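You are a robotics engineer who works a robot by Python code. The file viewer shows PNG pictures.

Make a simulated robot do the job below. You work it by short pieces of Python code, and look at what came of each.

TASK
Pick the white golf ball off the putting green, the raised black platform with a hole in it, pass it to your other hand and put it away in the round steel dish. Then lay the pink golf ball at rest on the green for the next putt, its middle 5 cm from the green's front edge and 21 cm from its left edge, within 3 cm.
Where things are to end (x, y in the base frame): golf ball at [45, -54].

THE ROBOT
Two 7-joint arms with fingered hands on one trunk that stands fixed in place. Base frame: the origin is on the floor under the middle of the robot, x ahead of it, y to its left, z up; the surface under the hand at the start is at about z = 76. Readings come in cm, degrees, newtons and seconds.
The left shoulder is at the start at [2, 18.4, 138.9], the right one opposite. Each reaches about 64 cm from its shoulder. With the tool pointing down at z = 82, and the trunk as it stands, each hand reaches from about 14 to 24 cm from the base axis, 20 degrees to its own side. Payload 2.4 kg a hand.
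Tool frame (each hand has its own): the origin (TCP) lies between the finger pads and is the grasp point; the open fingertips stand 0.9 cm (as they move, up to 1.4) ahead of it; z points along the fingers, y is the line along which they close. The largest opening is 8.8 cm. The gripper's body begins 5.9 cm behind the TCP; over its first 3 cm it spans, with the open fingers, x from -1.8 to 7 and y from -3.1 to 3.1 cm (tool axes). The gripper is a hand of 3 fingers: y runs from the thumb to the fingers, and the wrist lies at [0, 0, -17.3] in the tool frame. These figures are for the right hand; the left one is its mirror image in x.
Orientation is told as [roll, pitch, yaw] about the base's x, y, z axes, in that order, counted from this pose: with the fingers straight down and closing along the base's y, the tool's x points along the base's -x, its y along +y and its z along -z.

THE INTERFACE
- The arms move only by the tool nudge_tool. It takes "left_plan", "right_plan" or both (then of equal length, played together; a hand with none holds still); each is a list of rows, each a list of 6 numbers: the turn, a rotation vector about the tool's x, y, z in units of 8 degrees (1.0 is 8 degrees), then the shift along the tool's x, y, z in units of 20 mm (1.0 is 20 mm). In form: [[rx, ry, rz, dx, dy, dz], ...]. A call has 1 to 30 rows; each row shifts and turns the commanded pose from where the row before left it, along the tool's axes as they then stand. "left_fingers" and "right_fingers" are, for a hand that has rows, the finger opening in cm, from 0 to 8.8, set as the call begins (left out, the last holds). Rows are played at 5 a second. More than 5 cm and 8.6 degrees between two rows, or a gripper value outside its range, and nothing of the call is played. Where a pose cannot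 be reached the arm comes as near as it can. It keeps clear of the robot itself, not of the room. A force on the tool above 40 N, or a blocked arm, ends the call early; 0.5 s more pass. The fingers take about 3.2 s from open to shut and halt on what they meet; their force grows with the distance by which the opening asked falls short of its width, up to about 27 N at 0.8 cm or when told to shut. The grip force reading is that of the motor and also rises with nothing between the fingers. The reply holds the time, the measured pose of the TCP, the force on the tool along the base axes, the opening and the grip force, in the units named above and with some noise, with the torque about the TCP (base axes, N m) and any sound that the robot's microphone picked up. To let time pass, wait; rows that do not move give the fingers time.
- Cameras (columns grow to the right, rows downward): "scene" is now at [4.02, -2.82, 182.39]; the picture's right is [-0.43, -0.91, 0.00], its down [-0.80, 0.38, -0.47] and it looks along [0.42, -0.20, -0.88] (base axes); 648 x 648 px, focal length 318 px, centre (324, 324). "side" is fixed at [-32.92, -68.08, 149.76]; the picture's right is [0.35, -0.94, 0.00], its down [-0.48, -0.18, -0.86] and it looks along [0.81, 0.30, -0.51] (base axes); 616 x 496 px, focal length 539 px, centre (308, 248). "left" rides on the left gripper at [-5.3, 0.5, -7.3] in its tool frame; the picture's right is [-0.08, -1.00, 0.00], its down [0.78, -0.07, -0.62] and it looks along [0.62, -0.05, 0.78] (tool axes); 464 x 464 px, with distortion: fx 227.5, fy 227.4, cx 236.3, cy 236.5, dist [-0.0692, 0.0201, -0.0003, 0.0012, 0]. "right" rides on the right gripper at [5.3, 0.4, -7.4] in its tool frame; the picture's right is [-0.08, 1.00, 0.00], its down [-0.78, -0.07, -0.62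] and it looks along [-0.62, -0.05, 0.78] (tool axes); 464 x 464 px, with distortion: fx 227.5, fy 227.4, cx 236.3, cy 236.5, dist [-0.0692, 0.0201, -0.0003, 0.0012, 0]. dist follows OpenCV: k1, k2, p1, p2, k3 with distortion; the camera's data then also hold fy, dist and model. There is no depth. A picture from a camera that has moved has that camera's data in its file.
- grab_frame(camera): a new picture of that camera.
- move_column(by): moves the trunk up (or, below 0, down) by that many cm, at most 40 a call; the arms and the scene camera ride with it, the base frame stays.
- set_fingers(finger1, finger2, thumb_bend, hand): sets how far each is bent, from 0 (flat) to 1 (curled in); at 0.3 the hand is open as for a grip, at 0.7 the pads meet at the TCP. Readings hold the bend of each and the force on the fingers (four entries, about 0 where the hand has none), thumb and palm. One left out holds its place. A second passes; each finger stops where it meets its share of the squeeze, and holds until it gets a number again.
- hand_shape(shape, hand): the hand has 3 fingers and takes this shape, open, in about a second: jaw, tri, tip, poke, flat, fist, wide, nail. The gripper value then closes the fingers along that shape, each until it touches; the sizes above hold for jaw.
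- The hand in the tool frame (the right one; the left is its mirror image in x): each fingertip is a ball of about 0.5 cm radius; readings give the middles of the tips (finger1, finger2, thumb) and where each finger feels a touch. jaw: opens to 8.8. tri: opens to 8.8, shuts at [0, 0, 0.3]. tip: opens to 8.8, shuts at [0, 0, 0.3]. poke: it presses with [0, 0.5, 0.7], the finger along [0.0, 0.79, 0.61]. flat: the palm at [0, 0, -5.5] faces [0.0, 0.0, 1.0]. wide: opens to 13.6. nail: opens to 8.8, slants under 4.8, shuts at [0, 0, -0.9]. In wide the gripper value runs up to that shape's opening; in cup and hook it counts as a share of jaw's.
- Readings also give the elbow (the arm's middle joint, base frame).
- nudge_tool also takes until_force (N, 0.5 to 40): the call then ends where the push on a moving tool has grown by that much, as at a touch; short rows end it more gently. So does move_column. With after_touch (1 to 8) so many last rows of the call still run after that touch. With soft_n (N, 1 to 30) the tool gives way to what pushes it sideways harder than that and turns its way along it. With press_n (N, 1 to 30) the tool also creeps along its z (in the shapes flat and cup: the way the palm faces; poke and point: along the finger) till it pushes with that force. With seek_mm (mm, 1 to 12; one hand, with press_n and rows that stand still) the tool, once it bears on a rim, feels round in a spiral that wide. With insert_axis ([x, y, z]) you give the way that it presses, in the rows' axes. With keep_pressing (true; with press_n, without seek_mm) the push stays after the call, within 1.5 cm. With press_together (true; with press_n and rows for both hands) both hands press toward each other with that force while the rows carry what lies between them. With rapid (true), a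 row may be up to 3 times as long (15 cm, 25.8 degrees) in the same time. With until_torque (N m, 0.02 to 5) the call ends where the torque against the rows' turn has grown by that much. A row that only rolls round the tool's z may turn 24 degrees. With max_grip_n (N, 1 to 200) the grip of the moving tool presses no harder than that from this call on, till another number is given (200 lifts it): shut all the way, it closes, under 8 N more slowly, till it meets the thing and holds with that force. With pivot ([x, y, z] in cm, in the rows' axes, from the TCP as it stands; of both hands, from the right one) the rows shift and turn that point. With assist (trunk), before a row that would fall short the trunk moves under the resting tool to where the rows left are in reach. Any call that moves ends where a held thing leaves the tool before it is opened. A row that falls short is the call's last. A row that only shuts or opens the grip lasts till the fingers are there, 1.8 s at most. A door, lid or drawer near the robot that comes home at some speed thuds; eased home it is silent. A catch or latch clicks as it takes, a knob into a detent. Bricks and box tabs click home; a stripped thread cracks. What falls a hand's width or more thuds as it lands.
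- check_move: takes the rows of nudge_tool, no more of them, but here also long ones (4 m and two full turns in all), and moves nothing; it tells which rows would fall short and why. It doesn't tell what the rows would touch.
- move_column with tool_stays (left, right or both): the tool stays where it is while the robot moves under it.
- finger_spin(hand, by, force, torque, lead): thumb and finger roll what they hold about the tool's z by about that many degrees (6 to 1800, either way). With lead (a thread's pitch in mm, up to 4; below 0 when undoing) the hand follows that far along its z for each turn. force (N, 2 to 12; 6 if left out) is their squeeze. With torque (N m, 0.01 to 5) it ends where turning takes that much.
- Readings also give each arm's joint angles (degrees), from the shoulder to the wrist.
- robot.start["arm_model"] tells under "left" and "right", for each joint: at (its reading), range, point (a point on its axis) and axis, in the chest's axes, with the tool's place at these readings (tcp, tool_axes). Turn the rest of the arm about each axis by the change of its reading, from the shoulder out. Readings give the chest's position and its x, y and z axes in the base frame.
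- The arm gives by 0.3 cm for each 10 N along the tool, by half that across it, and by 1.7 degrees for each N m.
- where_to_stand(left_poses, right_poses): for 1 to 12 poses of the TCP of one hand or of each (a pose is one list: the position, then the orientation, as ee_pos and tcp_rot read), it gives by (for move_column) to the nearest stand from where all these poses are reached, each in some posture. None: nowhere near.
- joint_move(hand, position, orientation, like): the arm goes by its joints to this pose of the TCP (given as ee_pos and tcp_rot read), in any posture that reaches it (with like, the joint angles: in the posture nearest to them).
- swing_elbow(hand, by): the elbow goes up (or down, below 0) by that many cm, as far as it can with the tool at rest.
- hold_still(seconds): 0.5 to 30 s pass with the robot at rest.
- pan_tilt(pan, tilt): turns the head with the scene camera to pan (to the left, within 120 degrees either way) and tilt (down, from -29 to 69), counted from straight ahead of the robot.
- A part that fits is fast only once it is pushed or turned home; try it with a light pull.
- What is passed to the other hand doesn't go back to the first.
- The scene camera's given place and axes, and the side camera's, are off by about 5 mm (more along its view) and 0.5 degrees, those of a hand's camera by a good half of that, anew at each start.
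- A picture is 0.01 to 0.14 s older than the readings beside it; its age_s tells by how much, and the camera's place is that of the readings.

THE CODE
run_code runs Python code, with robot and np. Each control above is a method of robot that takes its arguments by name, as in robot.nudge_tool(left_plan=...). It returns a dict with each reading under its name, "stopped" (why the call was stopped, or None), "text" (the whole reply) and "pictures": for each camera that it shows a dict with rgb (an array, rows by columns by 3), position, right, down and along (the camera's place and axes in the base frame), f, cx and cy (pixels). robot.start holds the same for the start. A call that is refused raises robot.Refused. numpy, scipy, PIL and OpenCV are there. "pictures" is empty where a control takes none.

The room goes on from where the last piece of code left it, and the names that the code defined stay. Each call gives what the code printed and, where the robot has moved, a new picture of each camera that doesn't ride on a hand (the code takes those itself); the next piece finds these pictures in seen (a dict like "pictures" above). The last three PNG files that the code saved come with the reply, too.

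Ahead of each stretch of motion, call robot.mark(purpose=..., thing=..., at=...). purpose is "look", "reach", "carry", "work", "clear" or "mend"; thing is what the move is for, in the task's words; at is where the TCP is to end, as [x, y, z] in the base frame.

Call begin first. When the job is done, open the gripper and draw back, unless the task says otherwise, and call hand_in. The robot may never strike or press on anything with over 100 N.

Request:
begin()

```text
The code runs in /workdir/runs/start0.
time: 0.0
left_ee_pos: [32.53, -1.84, 123.13]
left_tcp_rot: [-0.1, 0.0, 0.1]
left_force: [0.2, -0.2, 0.1]
left_ft_torque: [-0.01, -0.02, -0.03]
left_grip_width: 8.78
left_gripper_force: 0.1
left_shape: jaw
left_bend: [0.3, 0.3, 0.3]
left_finger forces: [0.1, 0.0, 0.1, 0.0, 0.0, 0.1]
left_fingertips: [[-0.83, 4.84, 0.25], [0.79, 4.92, 0.32], [0.01, -4.99, 0.27]]
left_joint angles: [112.9, 4.1, 64.9, 88.3, 115.2, 69.3, -15.5]
left_elbow: [24.7, 17.87, 147.53]
right_ee_pos: [18.99, -26.55, 116.5]
right_tcp_rot: [0.0, 0.0, 0.0]
right_force: [0.1, -0.5, 0.0]
right_ft_torque: [-0.01, 0.0, 0.01]
right_grip_width: 8.81
right_gripper_force: 0.1
right_shape: jaw
right_bend: [0.3, 0.3, 0.3]
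right_finger forces: [0.0, 0.1, 0.0, 0.0, 0.0, 0.1]
right_fingertips: [[0.82, 4.9, 0.45], [-0.78, 4.9, 0.37], [0.04, -4.99, 0.26]]
right_joint angles: [143.9, 14.2, -20.6, 143.5, -33.1, 2.3, -81.7]
right_elbow: [17.55, -25.13, 156.31]
trunk travel left (down, up): [-60.2, 22.8]
chest position: [0.13, -0.0, 138.93]
chest axes: [[1.0, 0.0002, -0.0003], [-0.0002, 1.0, 0.0001], [0.0003, -0.0001, 1.0]]
head pan, tilt: [-25.2, 62.0]
at 0 s; pictures: scene, side
```

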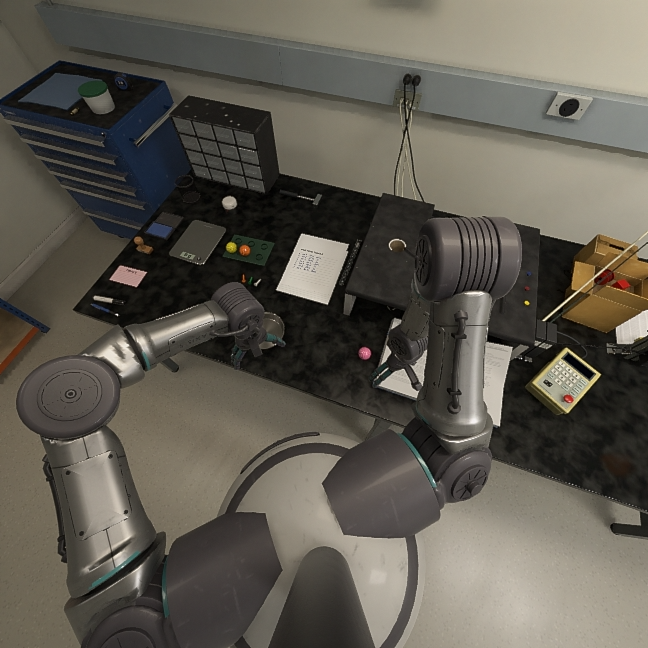

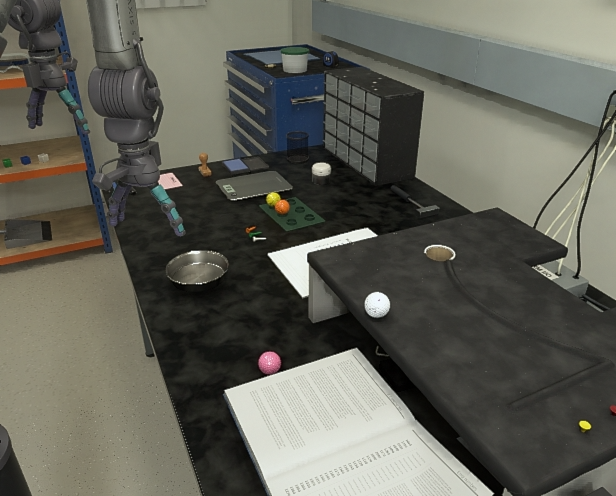

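```python
from PIL import Image
import cv2, json
S=robot.start
print(S.keys())
for k,p in S['pictures'].items():
    print(k,{a:b for a,b in p.items() if a!='rgb'})
print(json.dumps(S['arm_model']))
def save(p,name,box=None,s=1):
    im=Image.fromarray(np.asarray(p['rgb']).astype(np.uint8))
    if box: im=im.crop(box)
    im=im.resize((int(im.width*s),int(im.height*s)),Image.BICUBIC)
    im.save(name)
sc=S['pictures']['scene']; sd=S['pictures']['side']
save(sc,'a.png',(200,160,580,440),3)
save(sd,'b.png',None,2)
r=robot.grab_frame(camera='right'); pr=r['pictures']['right']
l=robot.grab_frame(camera='left'); pl=l['pictures']['left']
Image.fromarray(np.hstack([pl['rgb'],pr['rgb']])).resize((464*4,464*2),Image.BICUBIC).save('c.png')
print({a:b for a,b in pr.items() if a!='rgb'})
print({a:b for a,b in pl.items() if a!='rgb'})
```

```text
dict_keys(['stopped', 'text', 'time', 'left_ee_pos', 'left_tcp_rot', 'left_force', 'left_ft_torque', 'left_grip_width', 'left_gripper_force', 'left_shape', 'left_bend', 'left_finger forces', 'left_fingertips', 'left_joint angles', 'left_elbow', 'right_ee_pos', 'right_tcp_rot', 'right_force', 'right_ft_torque', 'right_grip_width', 'right_gripper_force', 'right_shape', 'right_bend', 'right_finger forces', 'right_fingertips', 'right_joint angles', 'right_elbow', 'trunk travel left (down, up)', 'chest position', 'chest axes', 'head pan, tilt', 'pictures', 'arm_model'])
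scene {'position': array([  4.02,  -2.82, 182.39]), 'right': array([-0.4253, -0.9051,  0.    ]), 'down': array([-0.7993,  0.3755, -0.4692]), 'along': array([ 0.4247, -0.1996, -0.8831]), 'f': 318.4, 'cx': 324.0, 'cy': 324.0, 'age_s': 0.046}
right {'position': array([ 13.8 , -25.85, 123.82]), 'right': array([ 0.0847,  0.9964, -0.    ]), 'down': array([ 0.7819, -0.0665,  0.6199]), 'along': array([ 0.6177, -0.0525, -0.7847]), 'f': 227.5, 'cx': 236.3, 'cy': 236.5, 'fy': 227.4, 'dist': array([-0.0692,  0.0201, -0.0003,  0.0012,  0.    ]), 'model': 'radial', 'age_s': 0.04}
left {'position': array([ 37.99,  -1.31, 130.35]), 'right': array([ 8.420e-02, -9.964e-01,  3.000e-04]), 'down': array([-0.781 , -0.0657,  0.6212]), 'along': array([-0.6189, -0.0525, -0.7836]), 'f': 227.5, 'cx': 236.3, 'cy': 236.5, 'fy': 227.4, 'dist': array([-0.0692,  0.0201, -0.0003,  0.0012,  0.    ]), 'model': 'radial', 'age_s': 0.053}
side {'position': array([-32.92, -68.08, 149.76]), 'right': array([ 0.3472, -0.9378,  0.    ]), 'down': array([-0.4763, -0.1763, -0.8614]), 'along': array([ 0.8078,  0.2991, -0.5079]), 'f': 539.2, 'cx': 308.0, 'cy': 248.0, 'age_s': 0.093}
{"left": {"at": [112.89, 4.11, 64.93, 88.35, 115.18, 69.28, -15.52], "range": [[-66.0, 170.0], [-23.0, 147.0], [-147.0, 147.0], [2.0, 144.0], [-164.0, 164.0], [-115.0, 115.0], [-172.0, 172.0]], "point": [[1.96, 12.33, 0.02], [1.96, 18.44, 0.02], [8.56, 18.96, 2.81], [24.53, 17.79, 8.35], [28.69, 11.68, 6.9], [32.47, -1.84, 1.59], [32.47, -1.84, -3.91]], "axis": [[0.0, -1.0, 0.0001], [-0.3892, 0.0001, 0.9212], [-0.9188, -0.0718, -0.3882], [0.3245, 0.4226, -0.8462], [-0.2512, 0.901, 0.3537], [0.9633, 0.2683, 0.0007], [-0.0007, 0.0, 1.0]], "slides": [false, false, false, false, false, false, false], "tcp": [32.48, -1.84, -15.72], "tool_axes":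 [[-1.0, -0.0007, -0.0007], [-0.0007, 1.0, 0.0], [0.0007, 0.0, -1.0]]}, "right": {"at": [143.93, 14.17, -20.63, 143.54, -33.11, 2.3, -81.72], "range": [[-66.0, 170.0], [-23.0, 147.0], [-147.0, 147.0], [2.0, 144.0], [-164.0, 164.0], [-115.0, 115.0], [-172.0, 172.0]], "point": [[1.96, -12.31, 0.02], [1.96, -18.42, 0.03], [6.06, -20.18, 5.65], [17.46, -25.17, 17.15], [19.56, -26.32, 10.0], [18.97, -26.41, -5.0], [18.97, -26.41, -10.5]], "axis": [[0.0, -1.0, 0.0001], [0.8085, 0.0, -0.5885], [0.5706, -0.2448, 0.7839], [0.4197, 0.9074, -0.0222], [-0.0395, -0.0062, -0.9992], [0.1437, -0.9896, 0.0004], [0.0002, -0.0004, -1.0]], "slides": [false, false, false, false, false, false, false], "tcp": [18.97, -26.42, -22.31], "tool_axes": [[-1.0, 0.0003, -0.0002], [0.0003, 1.0, -0.0004], [0.0002, -0.0004, -1.0]]}}
{'position': array([ 13.8 , -25.85, 123.82]), 'right': array([ 0.0847,  0.9964, -0.    ]), 'down': array([ 0.7819, -0.0665,  0.6199]), 'along': array([ 0.6177, -0.0525, -0.7847]), 'f': 227.5, 'cx': 236.3, 'cy': 236.5, 'fy': 227.4, 'dist': array([-0.0692,  0.0201, -0.0003,  0.0012,  0.    ]), 'model': 'radial', 'age_s': 0.04}
{'position': array([ 37.99,  -1.31, 130.35]), 'right': array([ 8.420e-02, -9.964e-01,  3.000e-04]), 'down': array([-0.781 , -0.0657,  0.6212]), 'along': array([-0.6189, -0.0525, -0.7836]), 'f': 227.5, 'cx': 236.3, 'cy': 236.5, 'fy': 227.4, 'dist': array([-0.0692,  0.0201, -0.0003,  0.0012,  0.    ]), 'model': 'radial', 'age_s': 0.053}
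at 0 s; pictures: a.png, b.png, c.png
```

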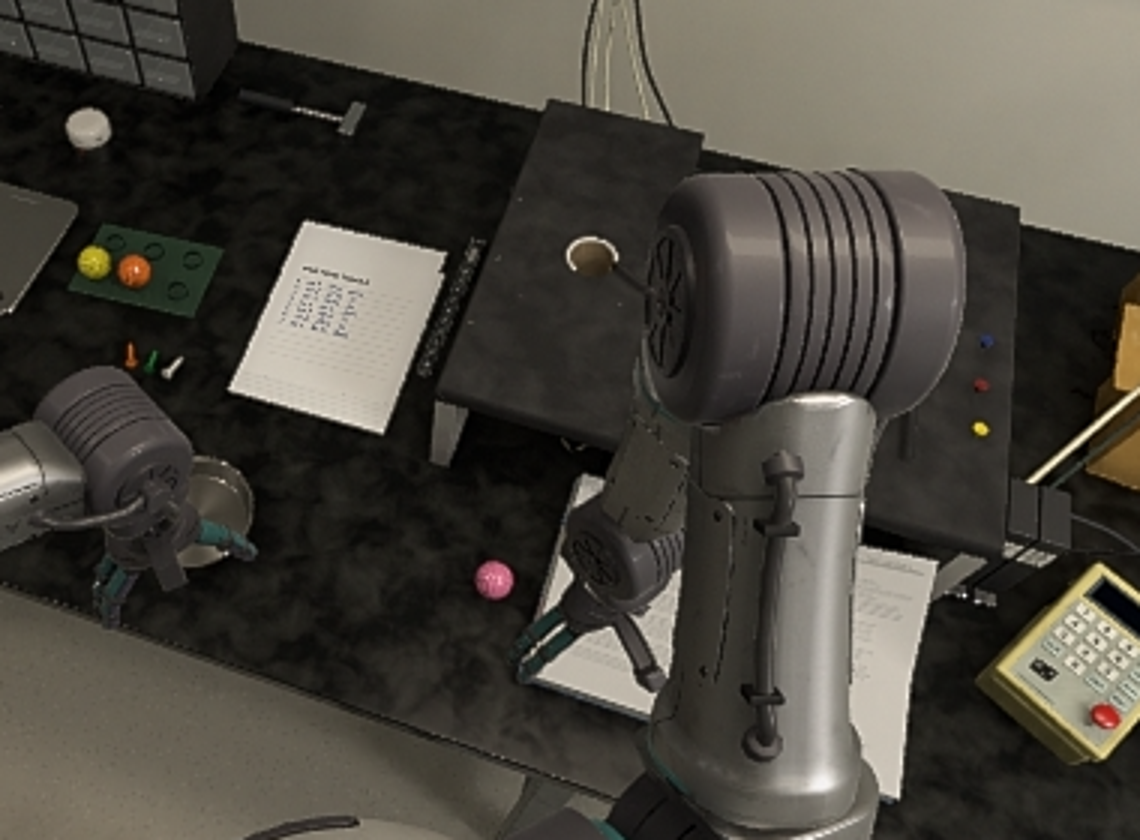

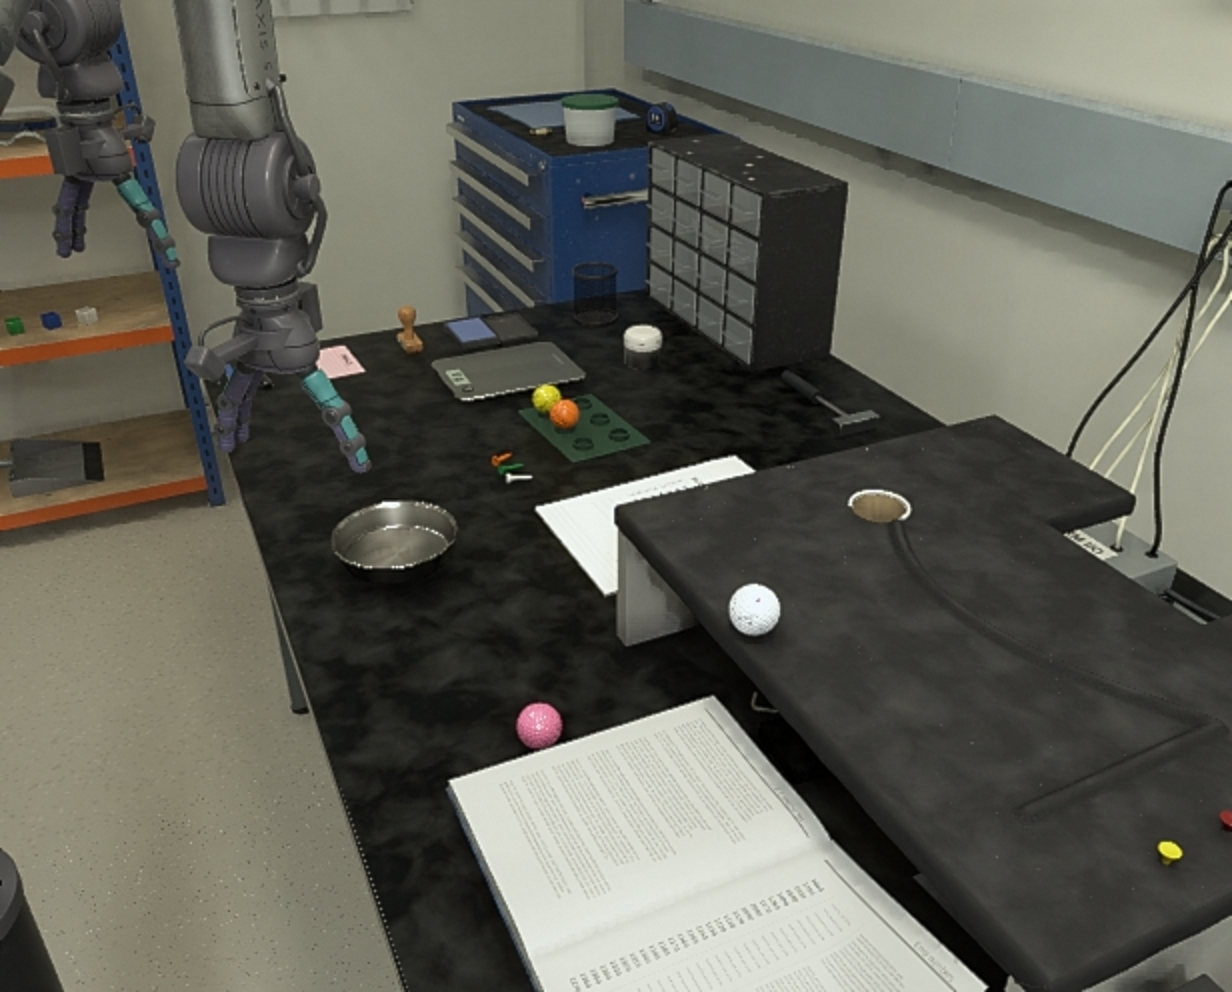

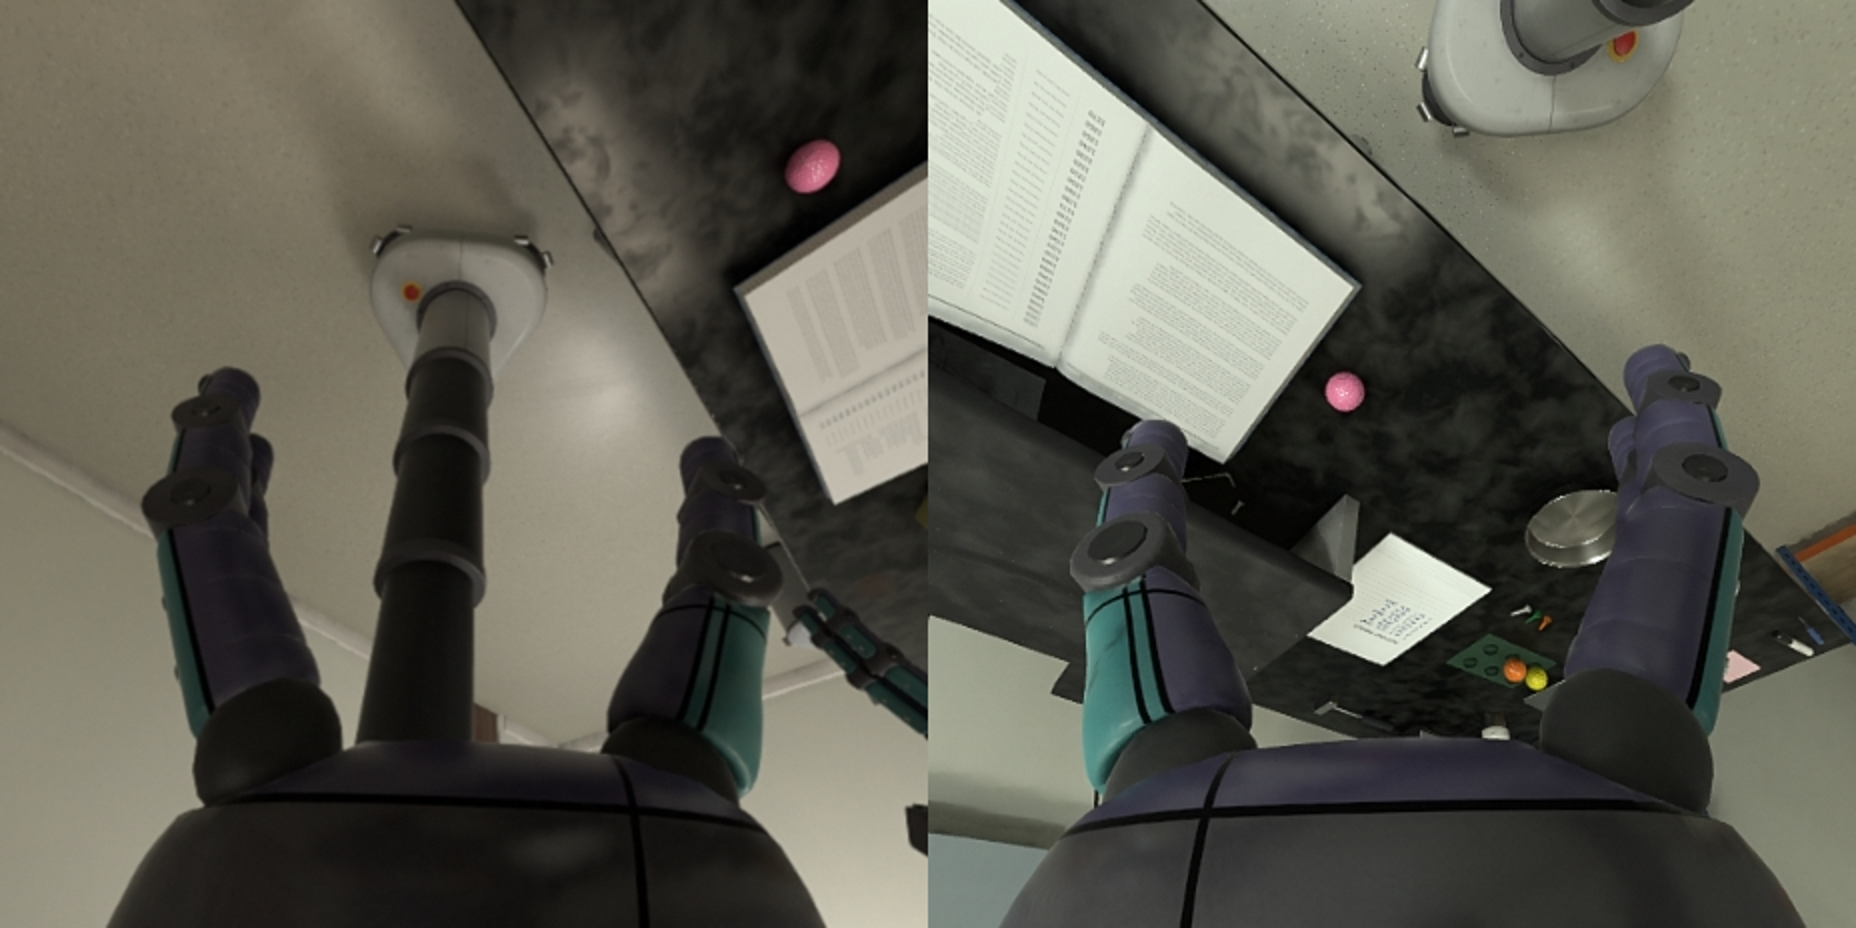

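```python
def ray(p,u,v):
    if 'dist' in p and p.get('dist') is not None:
        K=np.array([[p['f'],0,p['cx']],[0,p.get('fy',p['f']),p['cy']],[0,0,1]])
        x,y=cv2.undistortPoints(np.array([[[u,v]]],float),K,np.array(p['dist'],float))[0,0]
    else:
        x=(u-p['cx'])/p['f']; y=(v-p['cy'])/p['f']
    d=np.array(p['along'])+x*np.array(p['right'])+y*np.array(p['down'])
    return np.array(p['position'],float),d/np.linalg.norm(d)
def proj(p,X):
    d=np.array(X,float)-p['position']
    c=np.array([d@p['right'],d@p['down'],d@p['along']])
    if 'dist' in p and p.get('dist') is not None:
        K=np.array([[p['f'],0,p['cx']],[0,p.get('fy',p['f']),p['cy']],[0,0,1]])
        return cv2.projectPoints(c.reshape(1,1,3),np.zeros(3),np.zeros(3),K,np.array(p['dist'],float))[0][0,0]
    return np.array([p['cx']+p['f']*c[0]/c[2],p['cy']+p['f']*c[1]/c[2]])
def tri(*obs):
    A=np.zeros((3,3));b=np.zeros(3);R=[]
    for p,u,v in obs:
        o,d=ray(p,u,v);M=np.eye(3)-np.outer(d,d);A+=M;b+=M@o;R.append((o,M))
    X=np.linalg.solve(A,b)
    return X.round(2),[round(float(np.linalg.norm(M@(X-o))),2) for o,M in R]
def onz(p,u,v,z):
    o,d=ray(p,u,v);return (o+d*(z-o[2])/d[2]).round(2)
print('pink',tri((sc,364.6,353.5),(sd,269.6,363),(pr,208.3,196),(pl,406.3,83.3)))
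print('pink',tri((sc,364.6,353.5),(sd,269.6,363)))
print('FL',tri((sc,346,291.3),(sd,308,254.5),(pr,212.5,297)))
print('BL',tri((sc,383,193.3),(sd,498,208)))
print('hole',tri((sc,397.3,245.3),(sd,439.7,253)))
print('yellow',tri((sc,527,303),(sd,585,425.5)))
print('dish',tri((sc,266.5,330),(sd,197.3,267)))
for z in (86,87,88,89,90,91,92): print(z,onz(sd,377.3,305,z))
def crop(p,box,s,gam=1):
    a=np.asarray(p['rgb']).astype(float)/255
    im=Image.fromarray((255*a**gam).astype(np.uint8)).crop(box)
    return im.resize((im.width*s,im.height*s),Image.BICUBIC)
crop(sd,(290,190,616,496),4,0.6).save('a.png')
crop(sc,(330,180,560,380),5,0.6).save('b.png')
crop(sd,(150,230,300,400),6,0.7).save('c.png')
```

```text
pink (array([ 37.58, -34.32,  78.4 ]), [0.28, 0.2, 0.17, 0.58])
pink (array([ 37.27, -34.25,  78.51]), [0.02, 0.02])
FL (array([ 55.63, -35.1 ,  92.33]), [0.19, 0.23, 0.32])
BL (array([ 91.53, -70.49,  92.62]), [0.1, 0.1])
hole (array([ 64.69, -60.72,  93.3 ]), [0.25, 0.25])
yellow (array([ 25.1 , -85.03,  94.66]), [0.24, 0.24])
dish (array([59.23, -6.05, 80.95]), [0.12, 0.12])
86 [ 52.46 -51.05  86.  ]
87 [ 51.12 -51.32  87.  ]
88 [ 49.78 -51.59  88.  ]
89 [ 48.44 -51.86  89.  ]
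90 [ 47.11 -52.12  90.  ]
91 [ 45.77 -52.39  91.  ]
92 [ 44.43 -52.66  92.  ]
at 0 s; pictures: a.png, b.png, c.png
```

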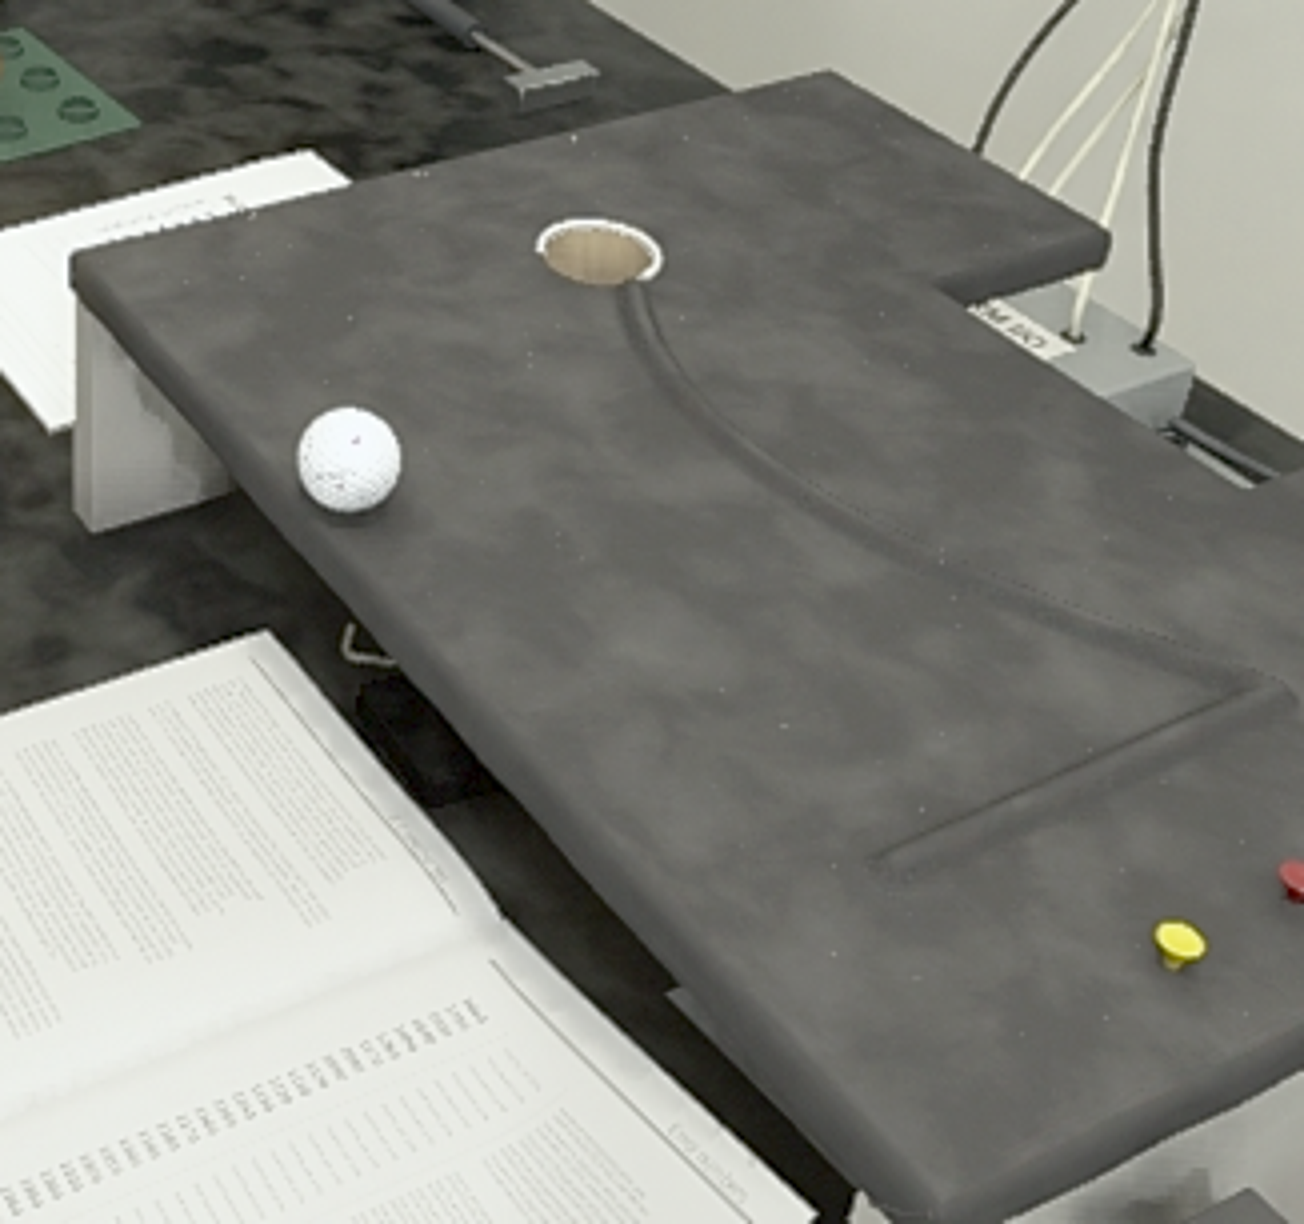

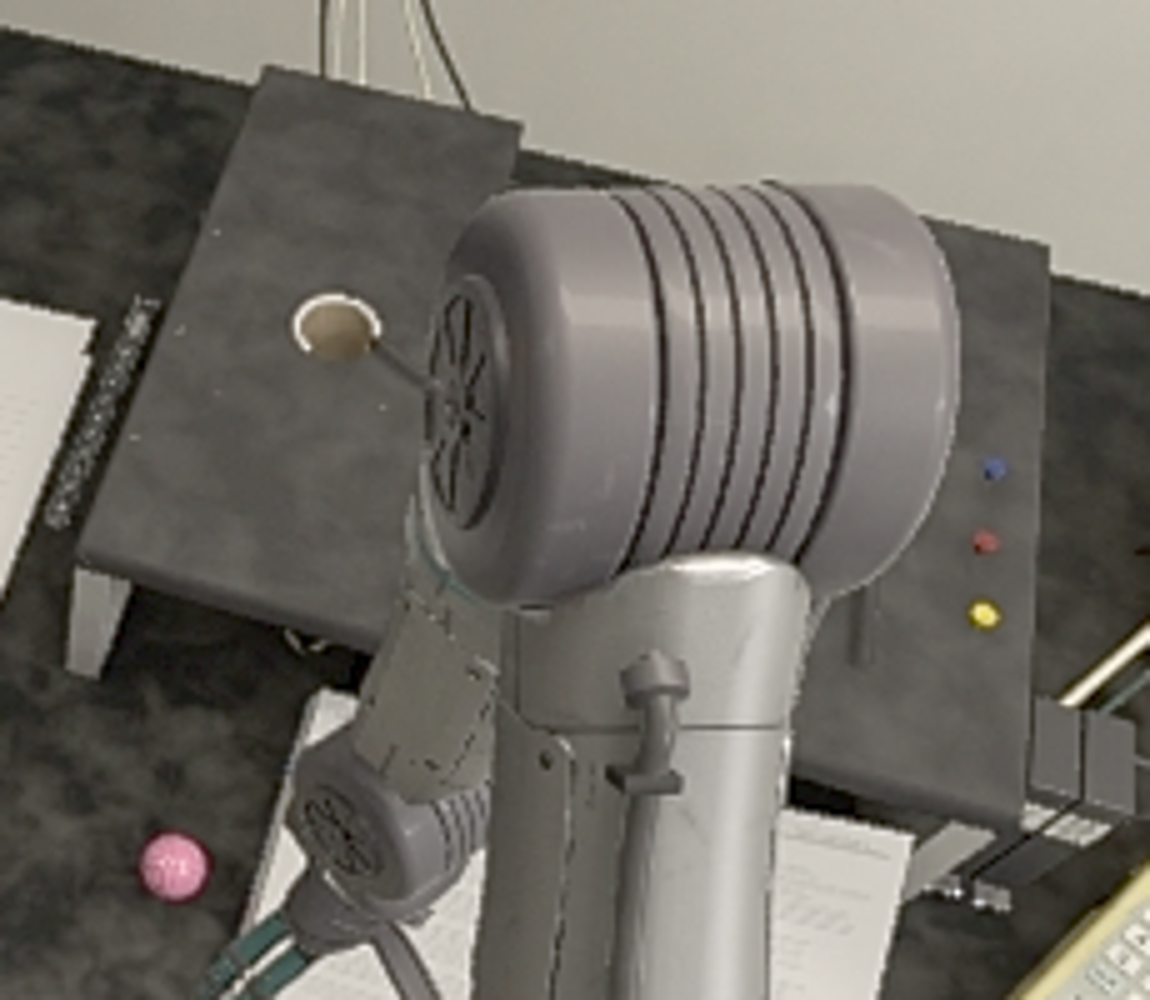

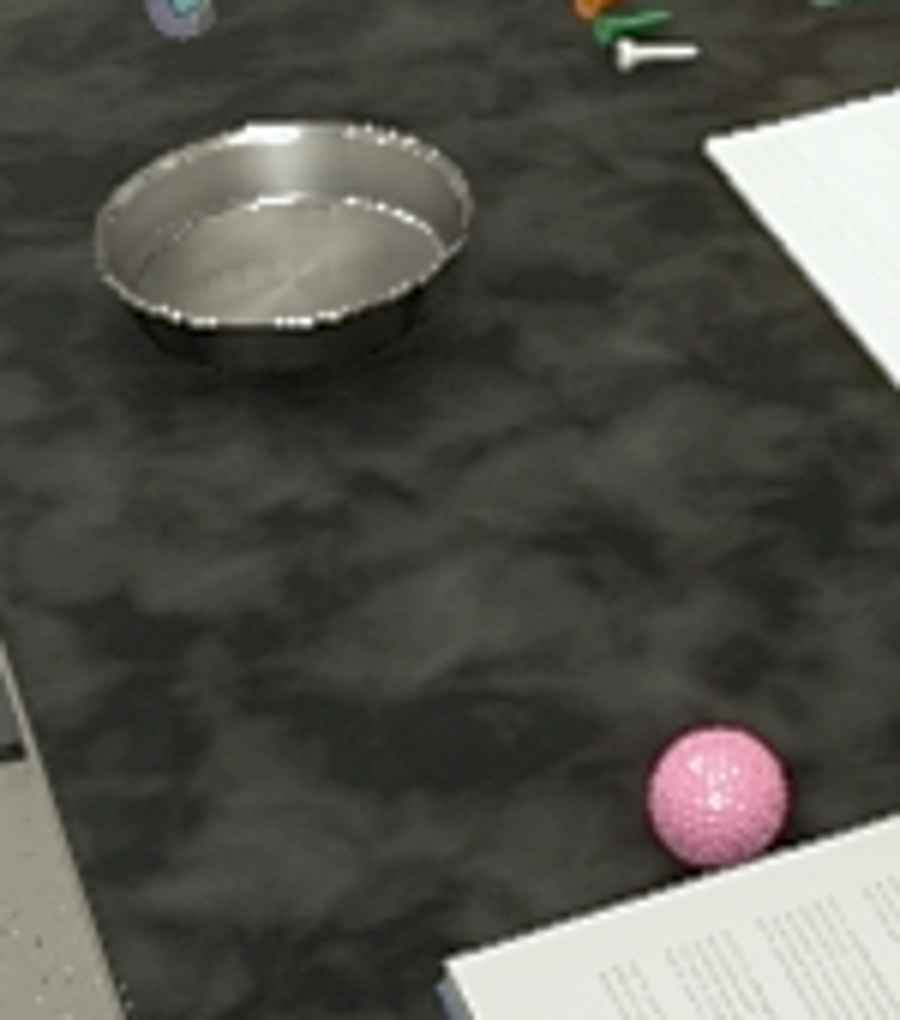

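```python
from scipy.spatial.transform import Rotation as Rot, Slerp
from scipy.optimize import least_squares
R0=np.diag([-1.,1,-1])
def RR(rpy): return Rot.from_euler('xyz',rpy,degrees=True).as_matrix()@R0
def RPY(R): return Rot.from_matrix(R@R0.T).as_euler('xyz',degrees=True).round(1)
AM=S['arm_model']
def fk(h,q):
    m=AM[h];R=np.eye(3);t=np.zeros(3);pts=[]
    for i in range(7):
        a=np.array(m['axis'][i]);a/=np.linalg.norm(a);p=np.array(m['point'][i])
        pts.append(R@p+t)
        Ri=Rot.from_rotvec(a*np.radians(q[i]-m['at'][i])).as_matrix()
        t=R@(p-Ri@p)+t;R=R@Ri
    return R@np.array(m['tcp'])+t,R@np.array(m['tool_axes']).T,np.array(pts)
for e in (2,8,13,18,25,30,35,40):
    q=list(AM['left']['at']);q[3]=e
    _,_,P=fk('left',q);print(e,np.linalg.norm(P[5]-P[1]).round(2))
crop(sc,(235,300,300,365),14,0.7).save('a.png')
crop(pr,(285,230,360,300),13,0.7).save('b.png')
crop(sd,(160,240,240,300),14,0.6).save('c.png')
print('table edge',onz(sc,200,354,76.3),onz(sc,413,426,76.3))
print('book',tri((sc,375.5,387),(sd,224.5,390),(pr,214,143)),tri((sc,395,318),(sd,356.5,348),(pr,148,230)))
print(robot.where_to_stand(left_poses=[[56.5,-4.9,79.2,0,-53,-23]])['text'])
print(robot.where_to_stand(right_poses=[[40.4,-53.5,95,0,-40,-42],[44.6,-53.8,95,0,-45,-42]])['text'])
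```

```text
2 46.08
8 46.25
13 46.29
18 46.25
25 46.04
30 45.79
35 45.45
40 45.02
table edge [62.94 18.72 76.3 ] [  9.13 -36.93  76.3 ]
book (array([ 24.99, -31.  ,  81.69]), [0.56, 0.38, 0.32]) (array([ 43.67, -49.53,  81.55]), [0.37, 0.08, 0.38])
by: None
by: -30.0
at 0 s; pictures: scene, side, a.png, b.png, c.png
```

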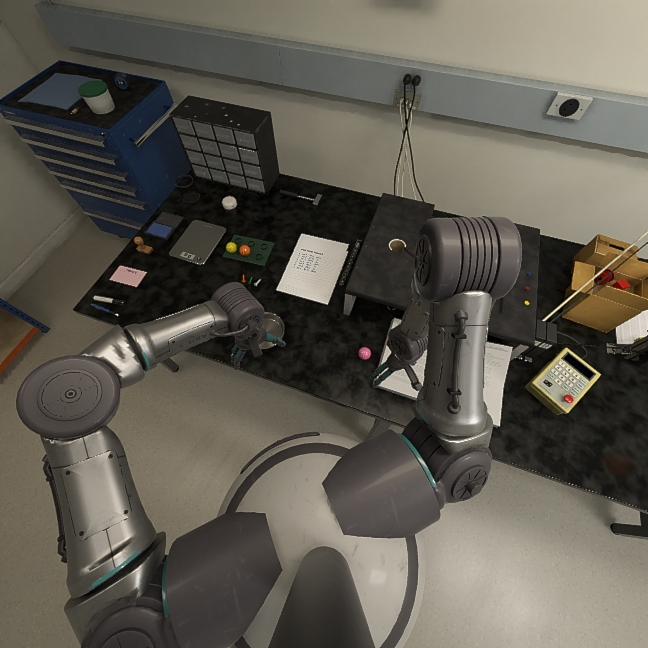

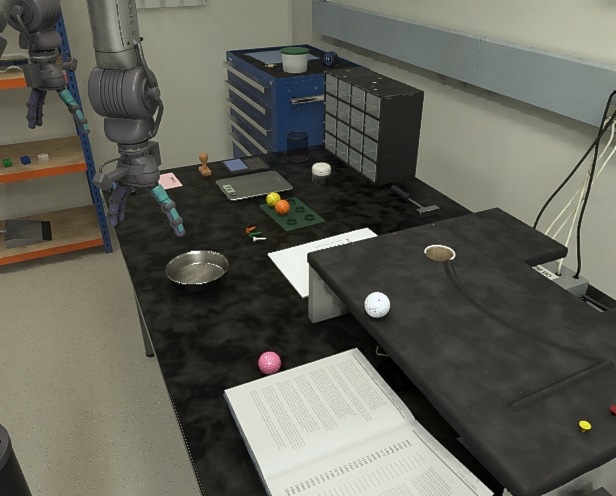

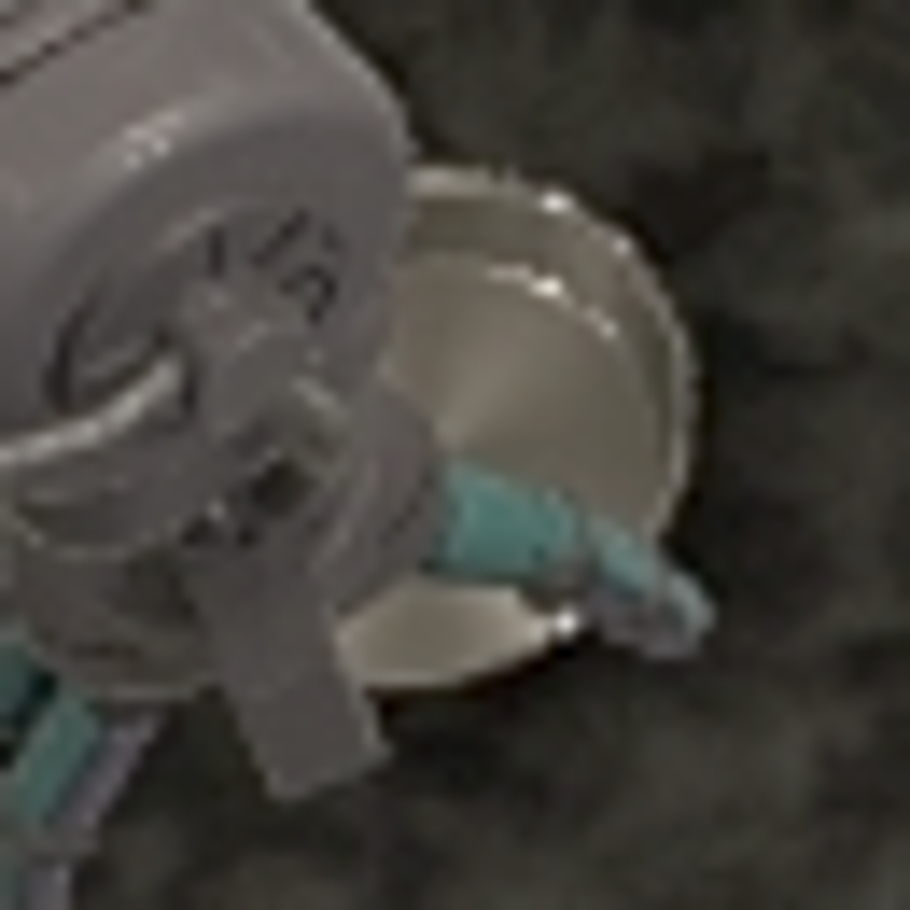

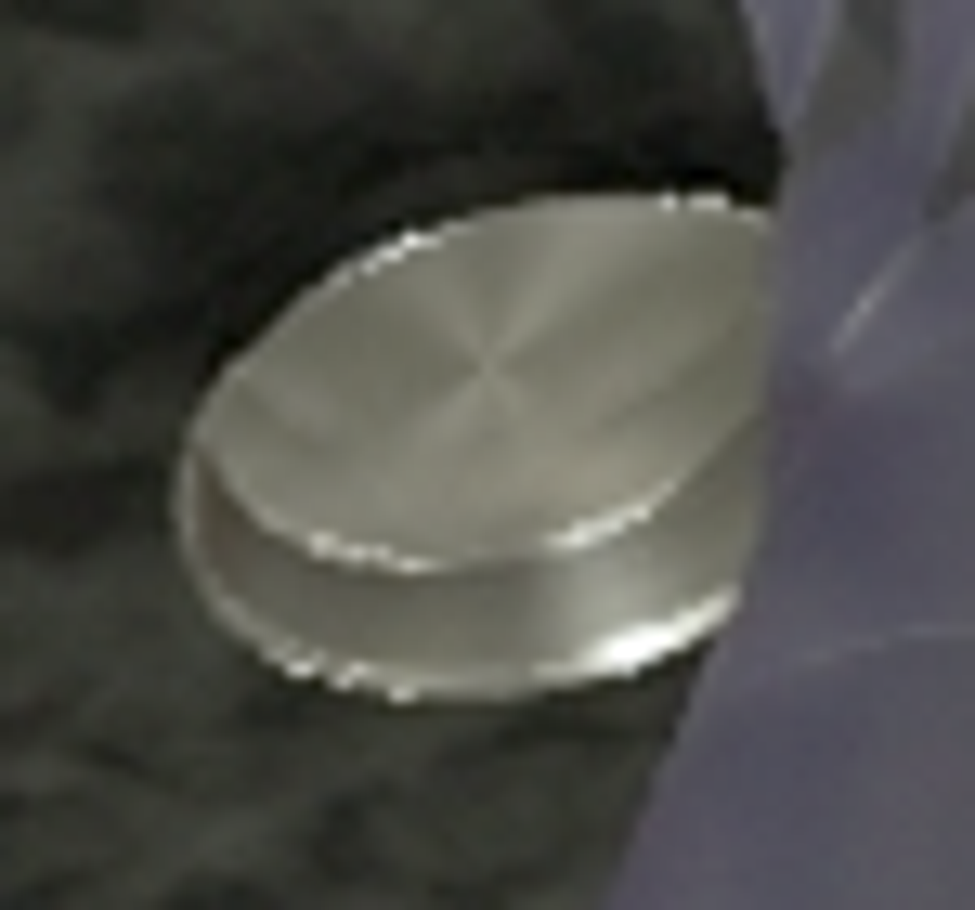

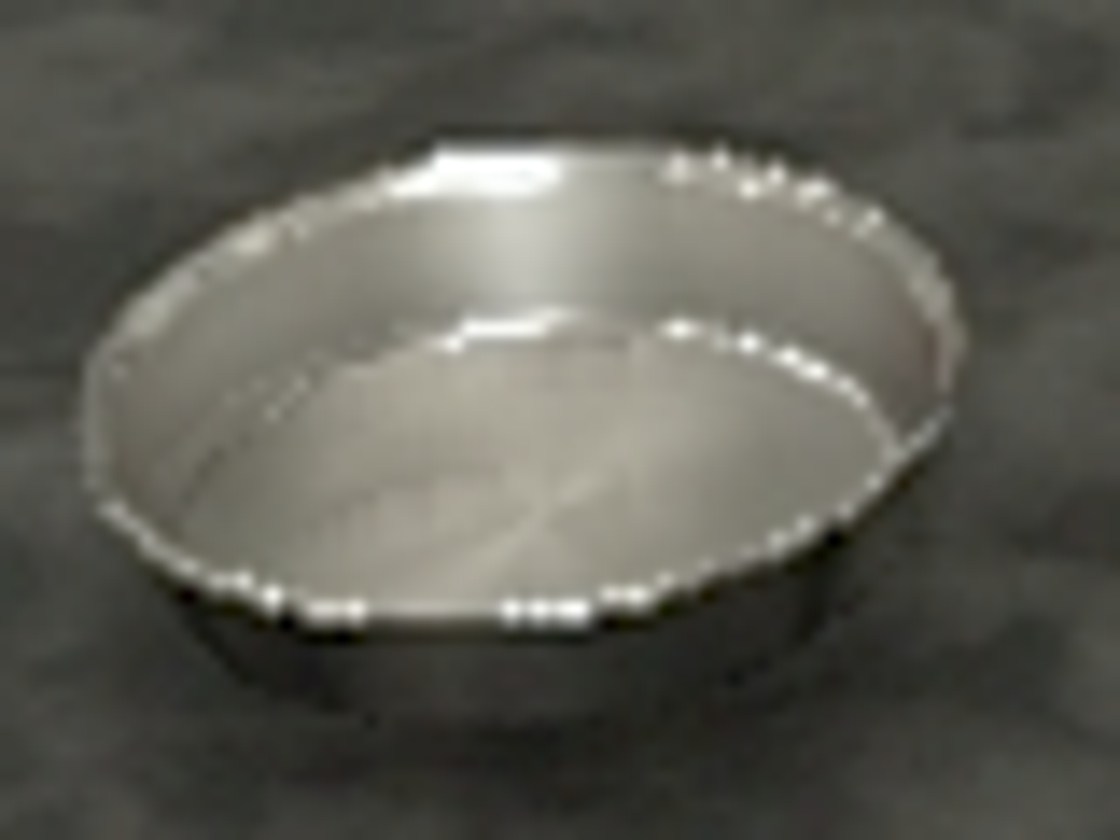

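```python
def cp(p,box,s,pts): return [(p,box[0]+x/s,box[1]+y/s) for x,y in pts]
rim=cp(sc,(235,300),14,[(430,178),(555,203),(622,246),(680,340),(690,410),(668,510),(565,625),(480,668),(400,682)])+\
 cp(pr,(285,230),13,[(700,203),(560,205),(410,243),(280,330),(185,480),(210,600),(300,665),(400,692),(520,692),(650,655),(730,605)])+\
 cp(sd,(160,240),14,[(95,420),(140,320),(255,243),(480,160),(720,160),(870,215),(950,330),(935,425),(800,528),(630,597),(450,612),(330,608),(235,583),(115,512)])
def res(x): return [np.linalg.norm((lambda o,d:o+d*(x[2]-o[2])/d[2])(*ray(p,u,v))[:2]-x[:2])-x[3] for p,u,v in rim]
f=least_squares(res,[59,-6,80,7]);print('rim',f.x.round(2),np.round(f.fun,1))
print('floor centre',tri(*cp(sc,(235,300),14,[(445,440)]),*cp(pr,(285,230),13,[(487,368)]),*cp(sd,(160,240),14,[(540,512)])))
sh=np.array([2.09,18.44]);D=f.x[:2];u=(D-sh)/np.linalg.norm(D-sh);psi=np.degrees(np.arctan2(u[1],u[0]));print(np.linalg.norm(D-sh),psi)
for tilt in (45,55,60,65,70,80):
    out=[]
    for back in (0,1,2,3,4,5):
        p=D-back*u
        out.append(robot.where_to_stand(left_poses=[[float(p[0]),float(p[1]),79.5,0,-tilt,float(psi)]])['text'])
    print(tilt,out)
```

```text
rim [60.29 -5.27 80.22  7.35] [-0.3 -0.1 -0.   0.   0.1  0.2  0.1  0.2  0.1  0.  -0.2 -0.1 -0.3 -0.2
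 -0.   0.   0.2  0.4  0.3  0.1 -0.2 -0.2 -0.5 -0.   0.  -0.  -0.1  0.1
 -0.1  0.1 -0.   0.1  0.1  0.1]
floor centre (array([59.93, -5.73, 77.93]), [0.56, 0.31, 0.3])
62.84606359386807 -22.16368465933388
45 ['by: None', 'by: None', 'by: None', 'by: None', 'by: None', 'by: None']
55 ['by: None', 'by: None', 'by: None', 'by: None', 'by: None', 'by: -50.0']
60 ['by: None', 'by: None', 'by: None', 'by: None', 'by: -50.0', 'by: -50.0']
65 ['by: None', 'by: None', 'by: None', 'by: None', 'by: -50.0', 'by: -50.0']
70 ['by: None', 'by: None', 'by: None', 'by: -50.0', 'by: -50.0', 'by: -50.0']
80 ['by: None', 'by: None', 'by: None', 'by: -50.0', 'by: -50.0', 'by: -50.0']
at 0 s; pictures: scene, side
```

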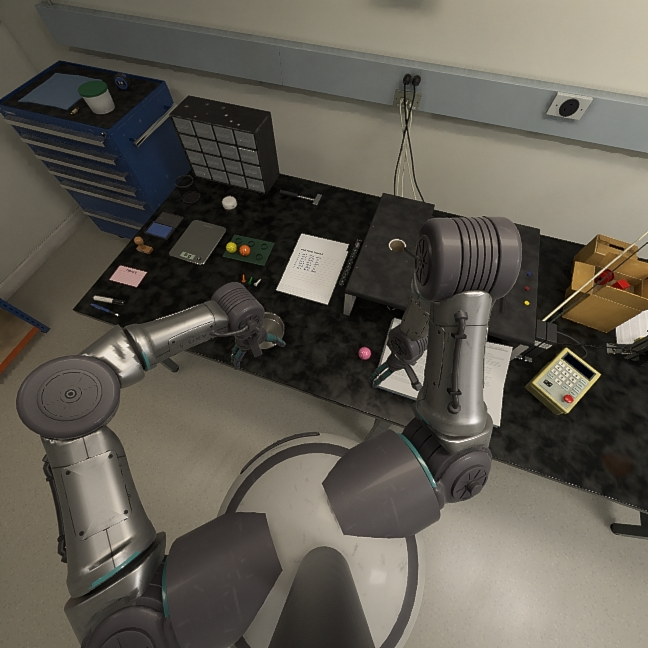

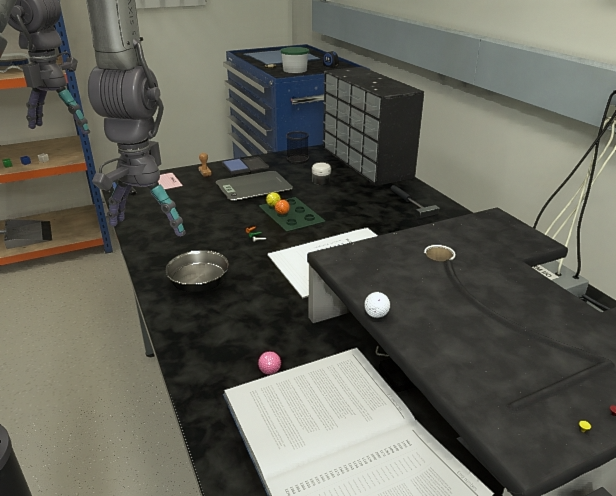

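```python
def rows_from(p0,R_0,poses):
    rows=[];p=np.array(p0,float);R=R_0
    for q,Q in poses:
        rv=Rot.from_matrix(R.T@Q).as_rotvec(degrees=True)/8
        d=R.T@(np.array(q)-p)/2
        rows.append([float(x) for x in np.r_[rv,d]]);p=np.array(q,float);R=Q
    return rows
def lin(p0,R_0,p1,R1,n):
    sl=Slerp([0,1],Rot.from_matrix([R_0,R1]))
    return [(np.array(p0)+(np.array(p1)-np.array(p0))*t,sl(t).as_matrix()) for t in np.arange(1,n+1)/n]
st=S
def cur(h): return np.array(st[h+'_ee_pos'],float),RR(st[h+'_tcp_rot'])
p0,Ra=cur('left')
for tilt in (50,60):
    R1=RR([0,-tilt,psi])
    P=lin(p0,Ra,np.r_[D-7*u,79.3+48],R1,12)
    P+=[(np.r_[D-b*u,79.3+48],R1) for b in np.arange(6.5,0,-0.5)]
    r=robot.check_move(left_plan=rows_from(p0,Ra,P));print(tilt,r['text'])
print({k:v for k,v in r.items() if k!='text'})
```

```text
50 left hand would fall short: row 20, 21, 22, 23, 24, 25 (row 20: the arm is stretched; short by 0.3 cm and 0.0 degrees; no clear posture reaches the last pose from here; with assist the robot looks for a place from which the rows are in reach)
left fingertips at the last pose, as now bent (base frame): [[62.3, -0.9, 127.7], [61.3, -0.5, 126.5], [58.1, -9.8, 127.1]]
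60 left hand would fall short: row 24, 25 (row 24: the arm is stretched; short by 0.5 cm and 0.0 degrees; no clear posture reaches the last pose from here; with assist the robot looks for a place from which the rows are in reach)
left fingertips at the last pose, as now bent (base frame): [[62.2, -0.8, 127.9], [61.5, -0.5, 126.5], [58.1, -9.8, 127.2]]
{'stopped': None, 'left hand would fall short': 'row 24, 25 (row 24: the arm is stretched; short by 0.5 cm and 0.0 degrees; no clear posture reaches the last pose from here; with assist the robot looks for a place from which the rows are in reach)', 'left fingertips at the last pose, as now bent (base frame)': [[62.2, -0.8, 127.9], [61.5, -0.5, 126.5], [58.1, -9.8, 127.2]], 'pictures': {}}
at 0 s; pictures: scene, side
```

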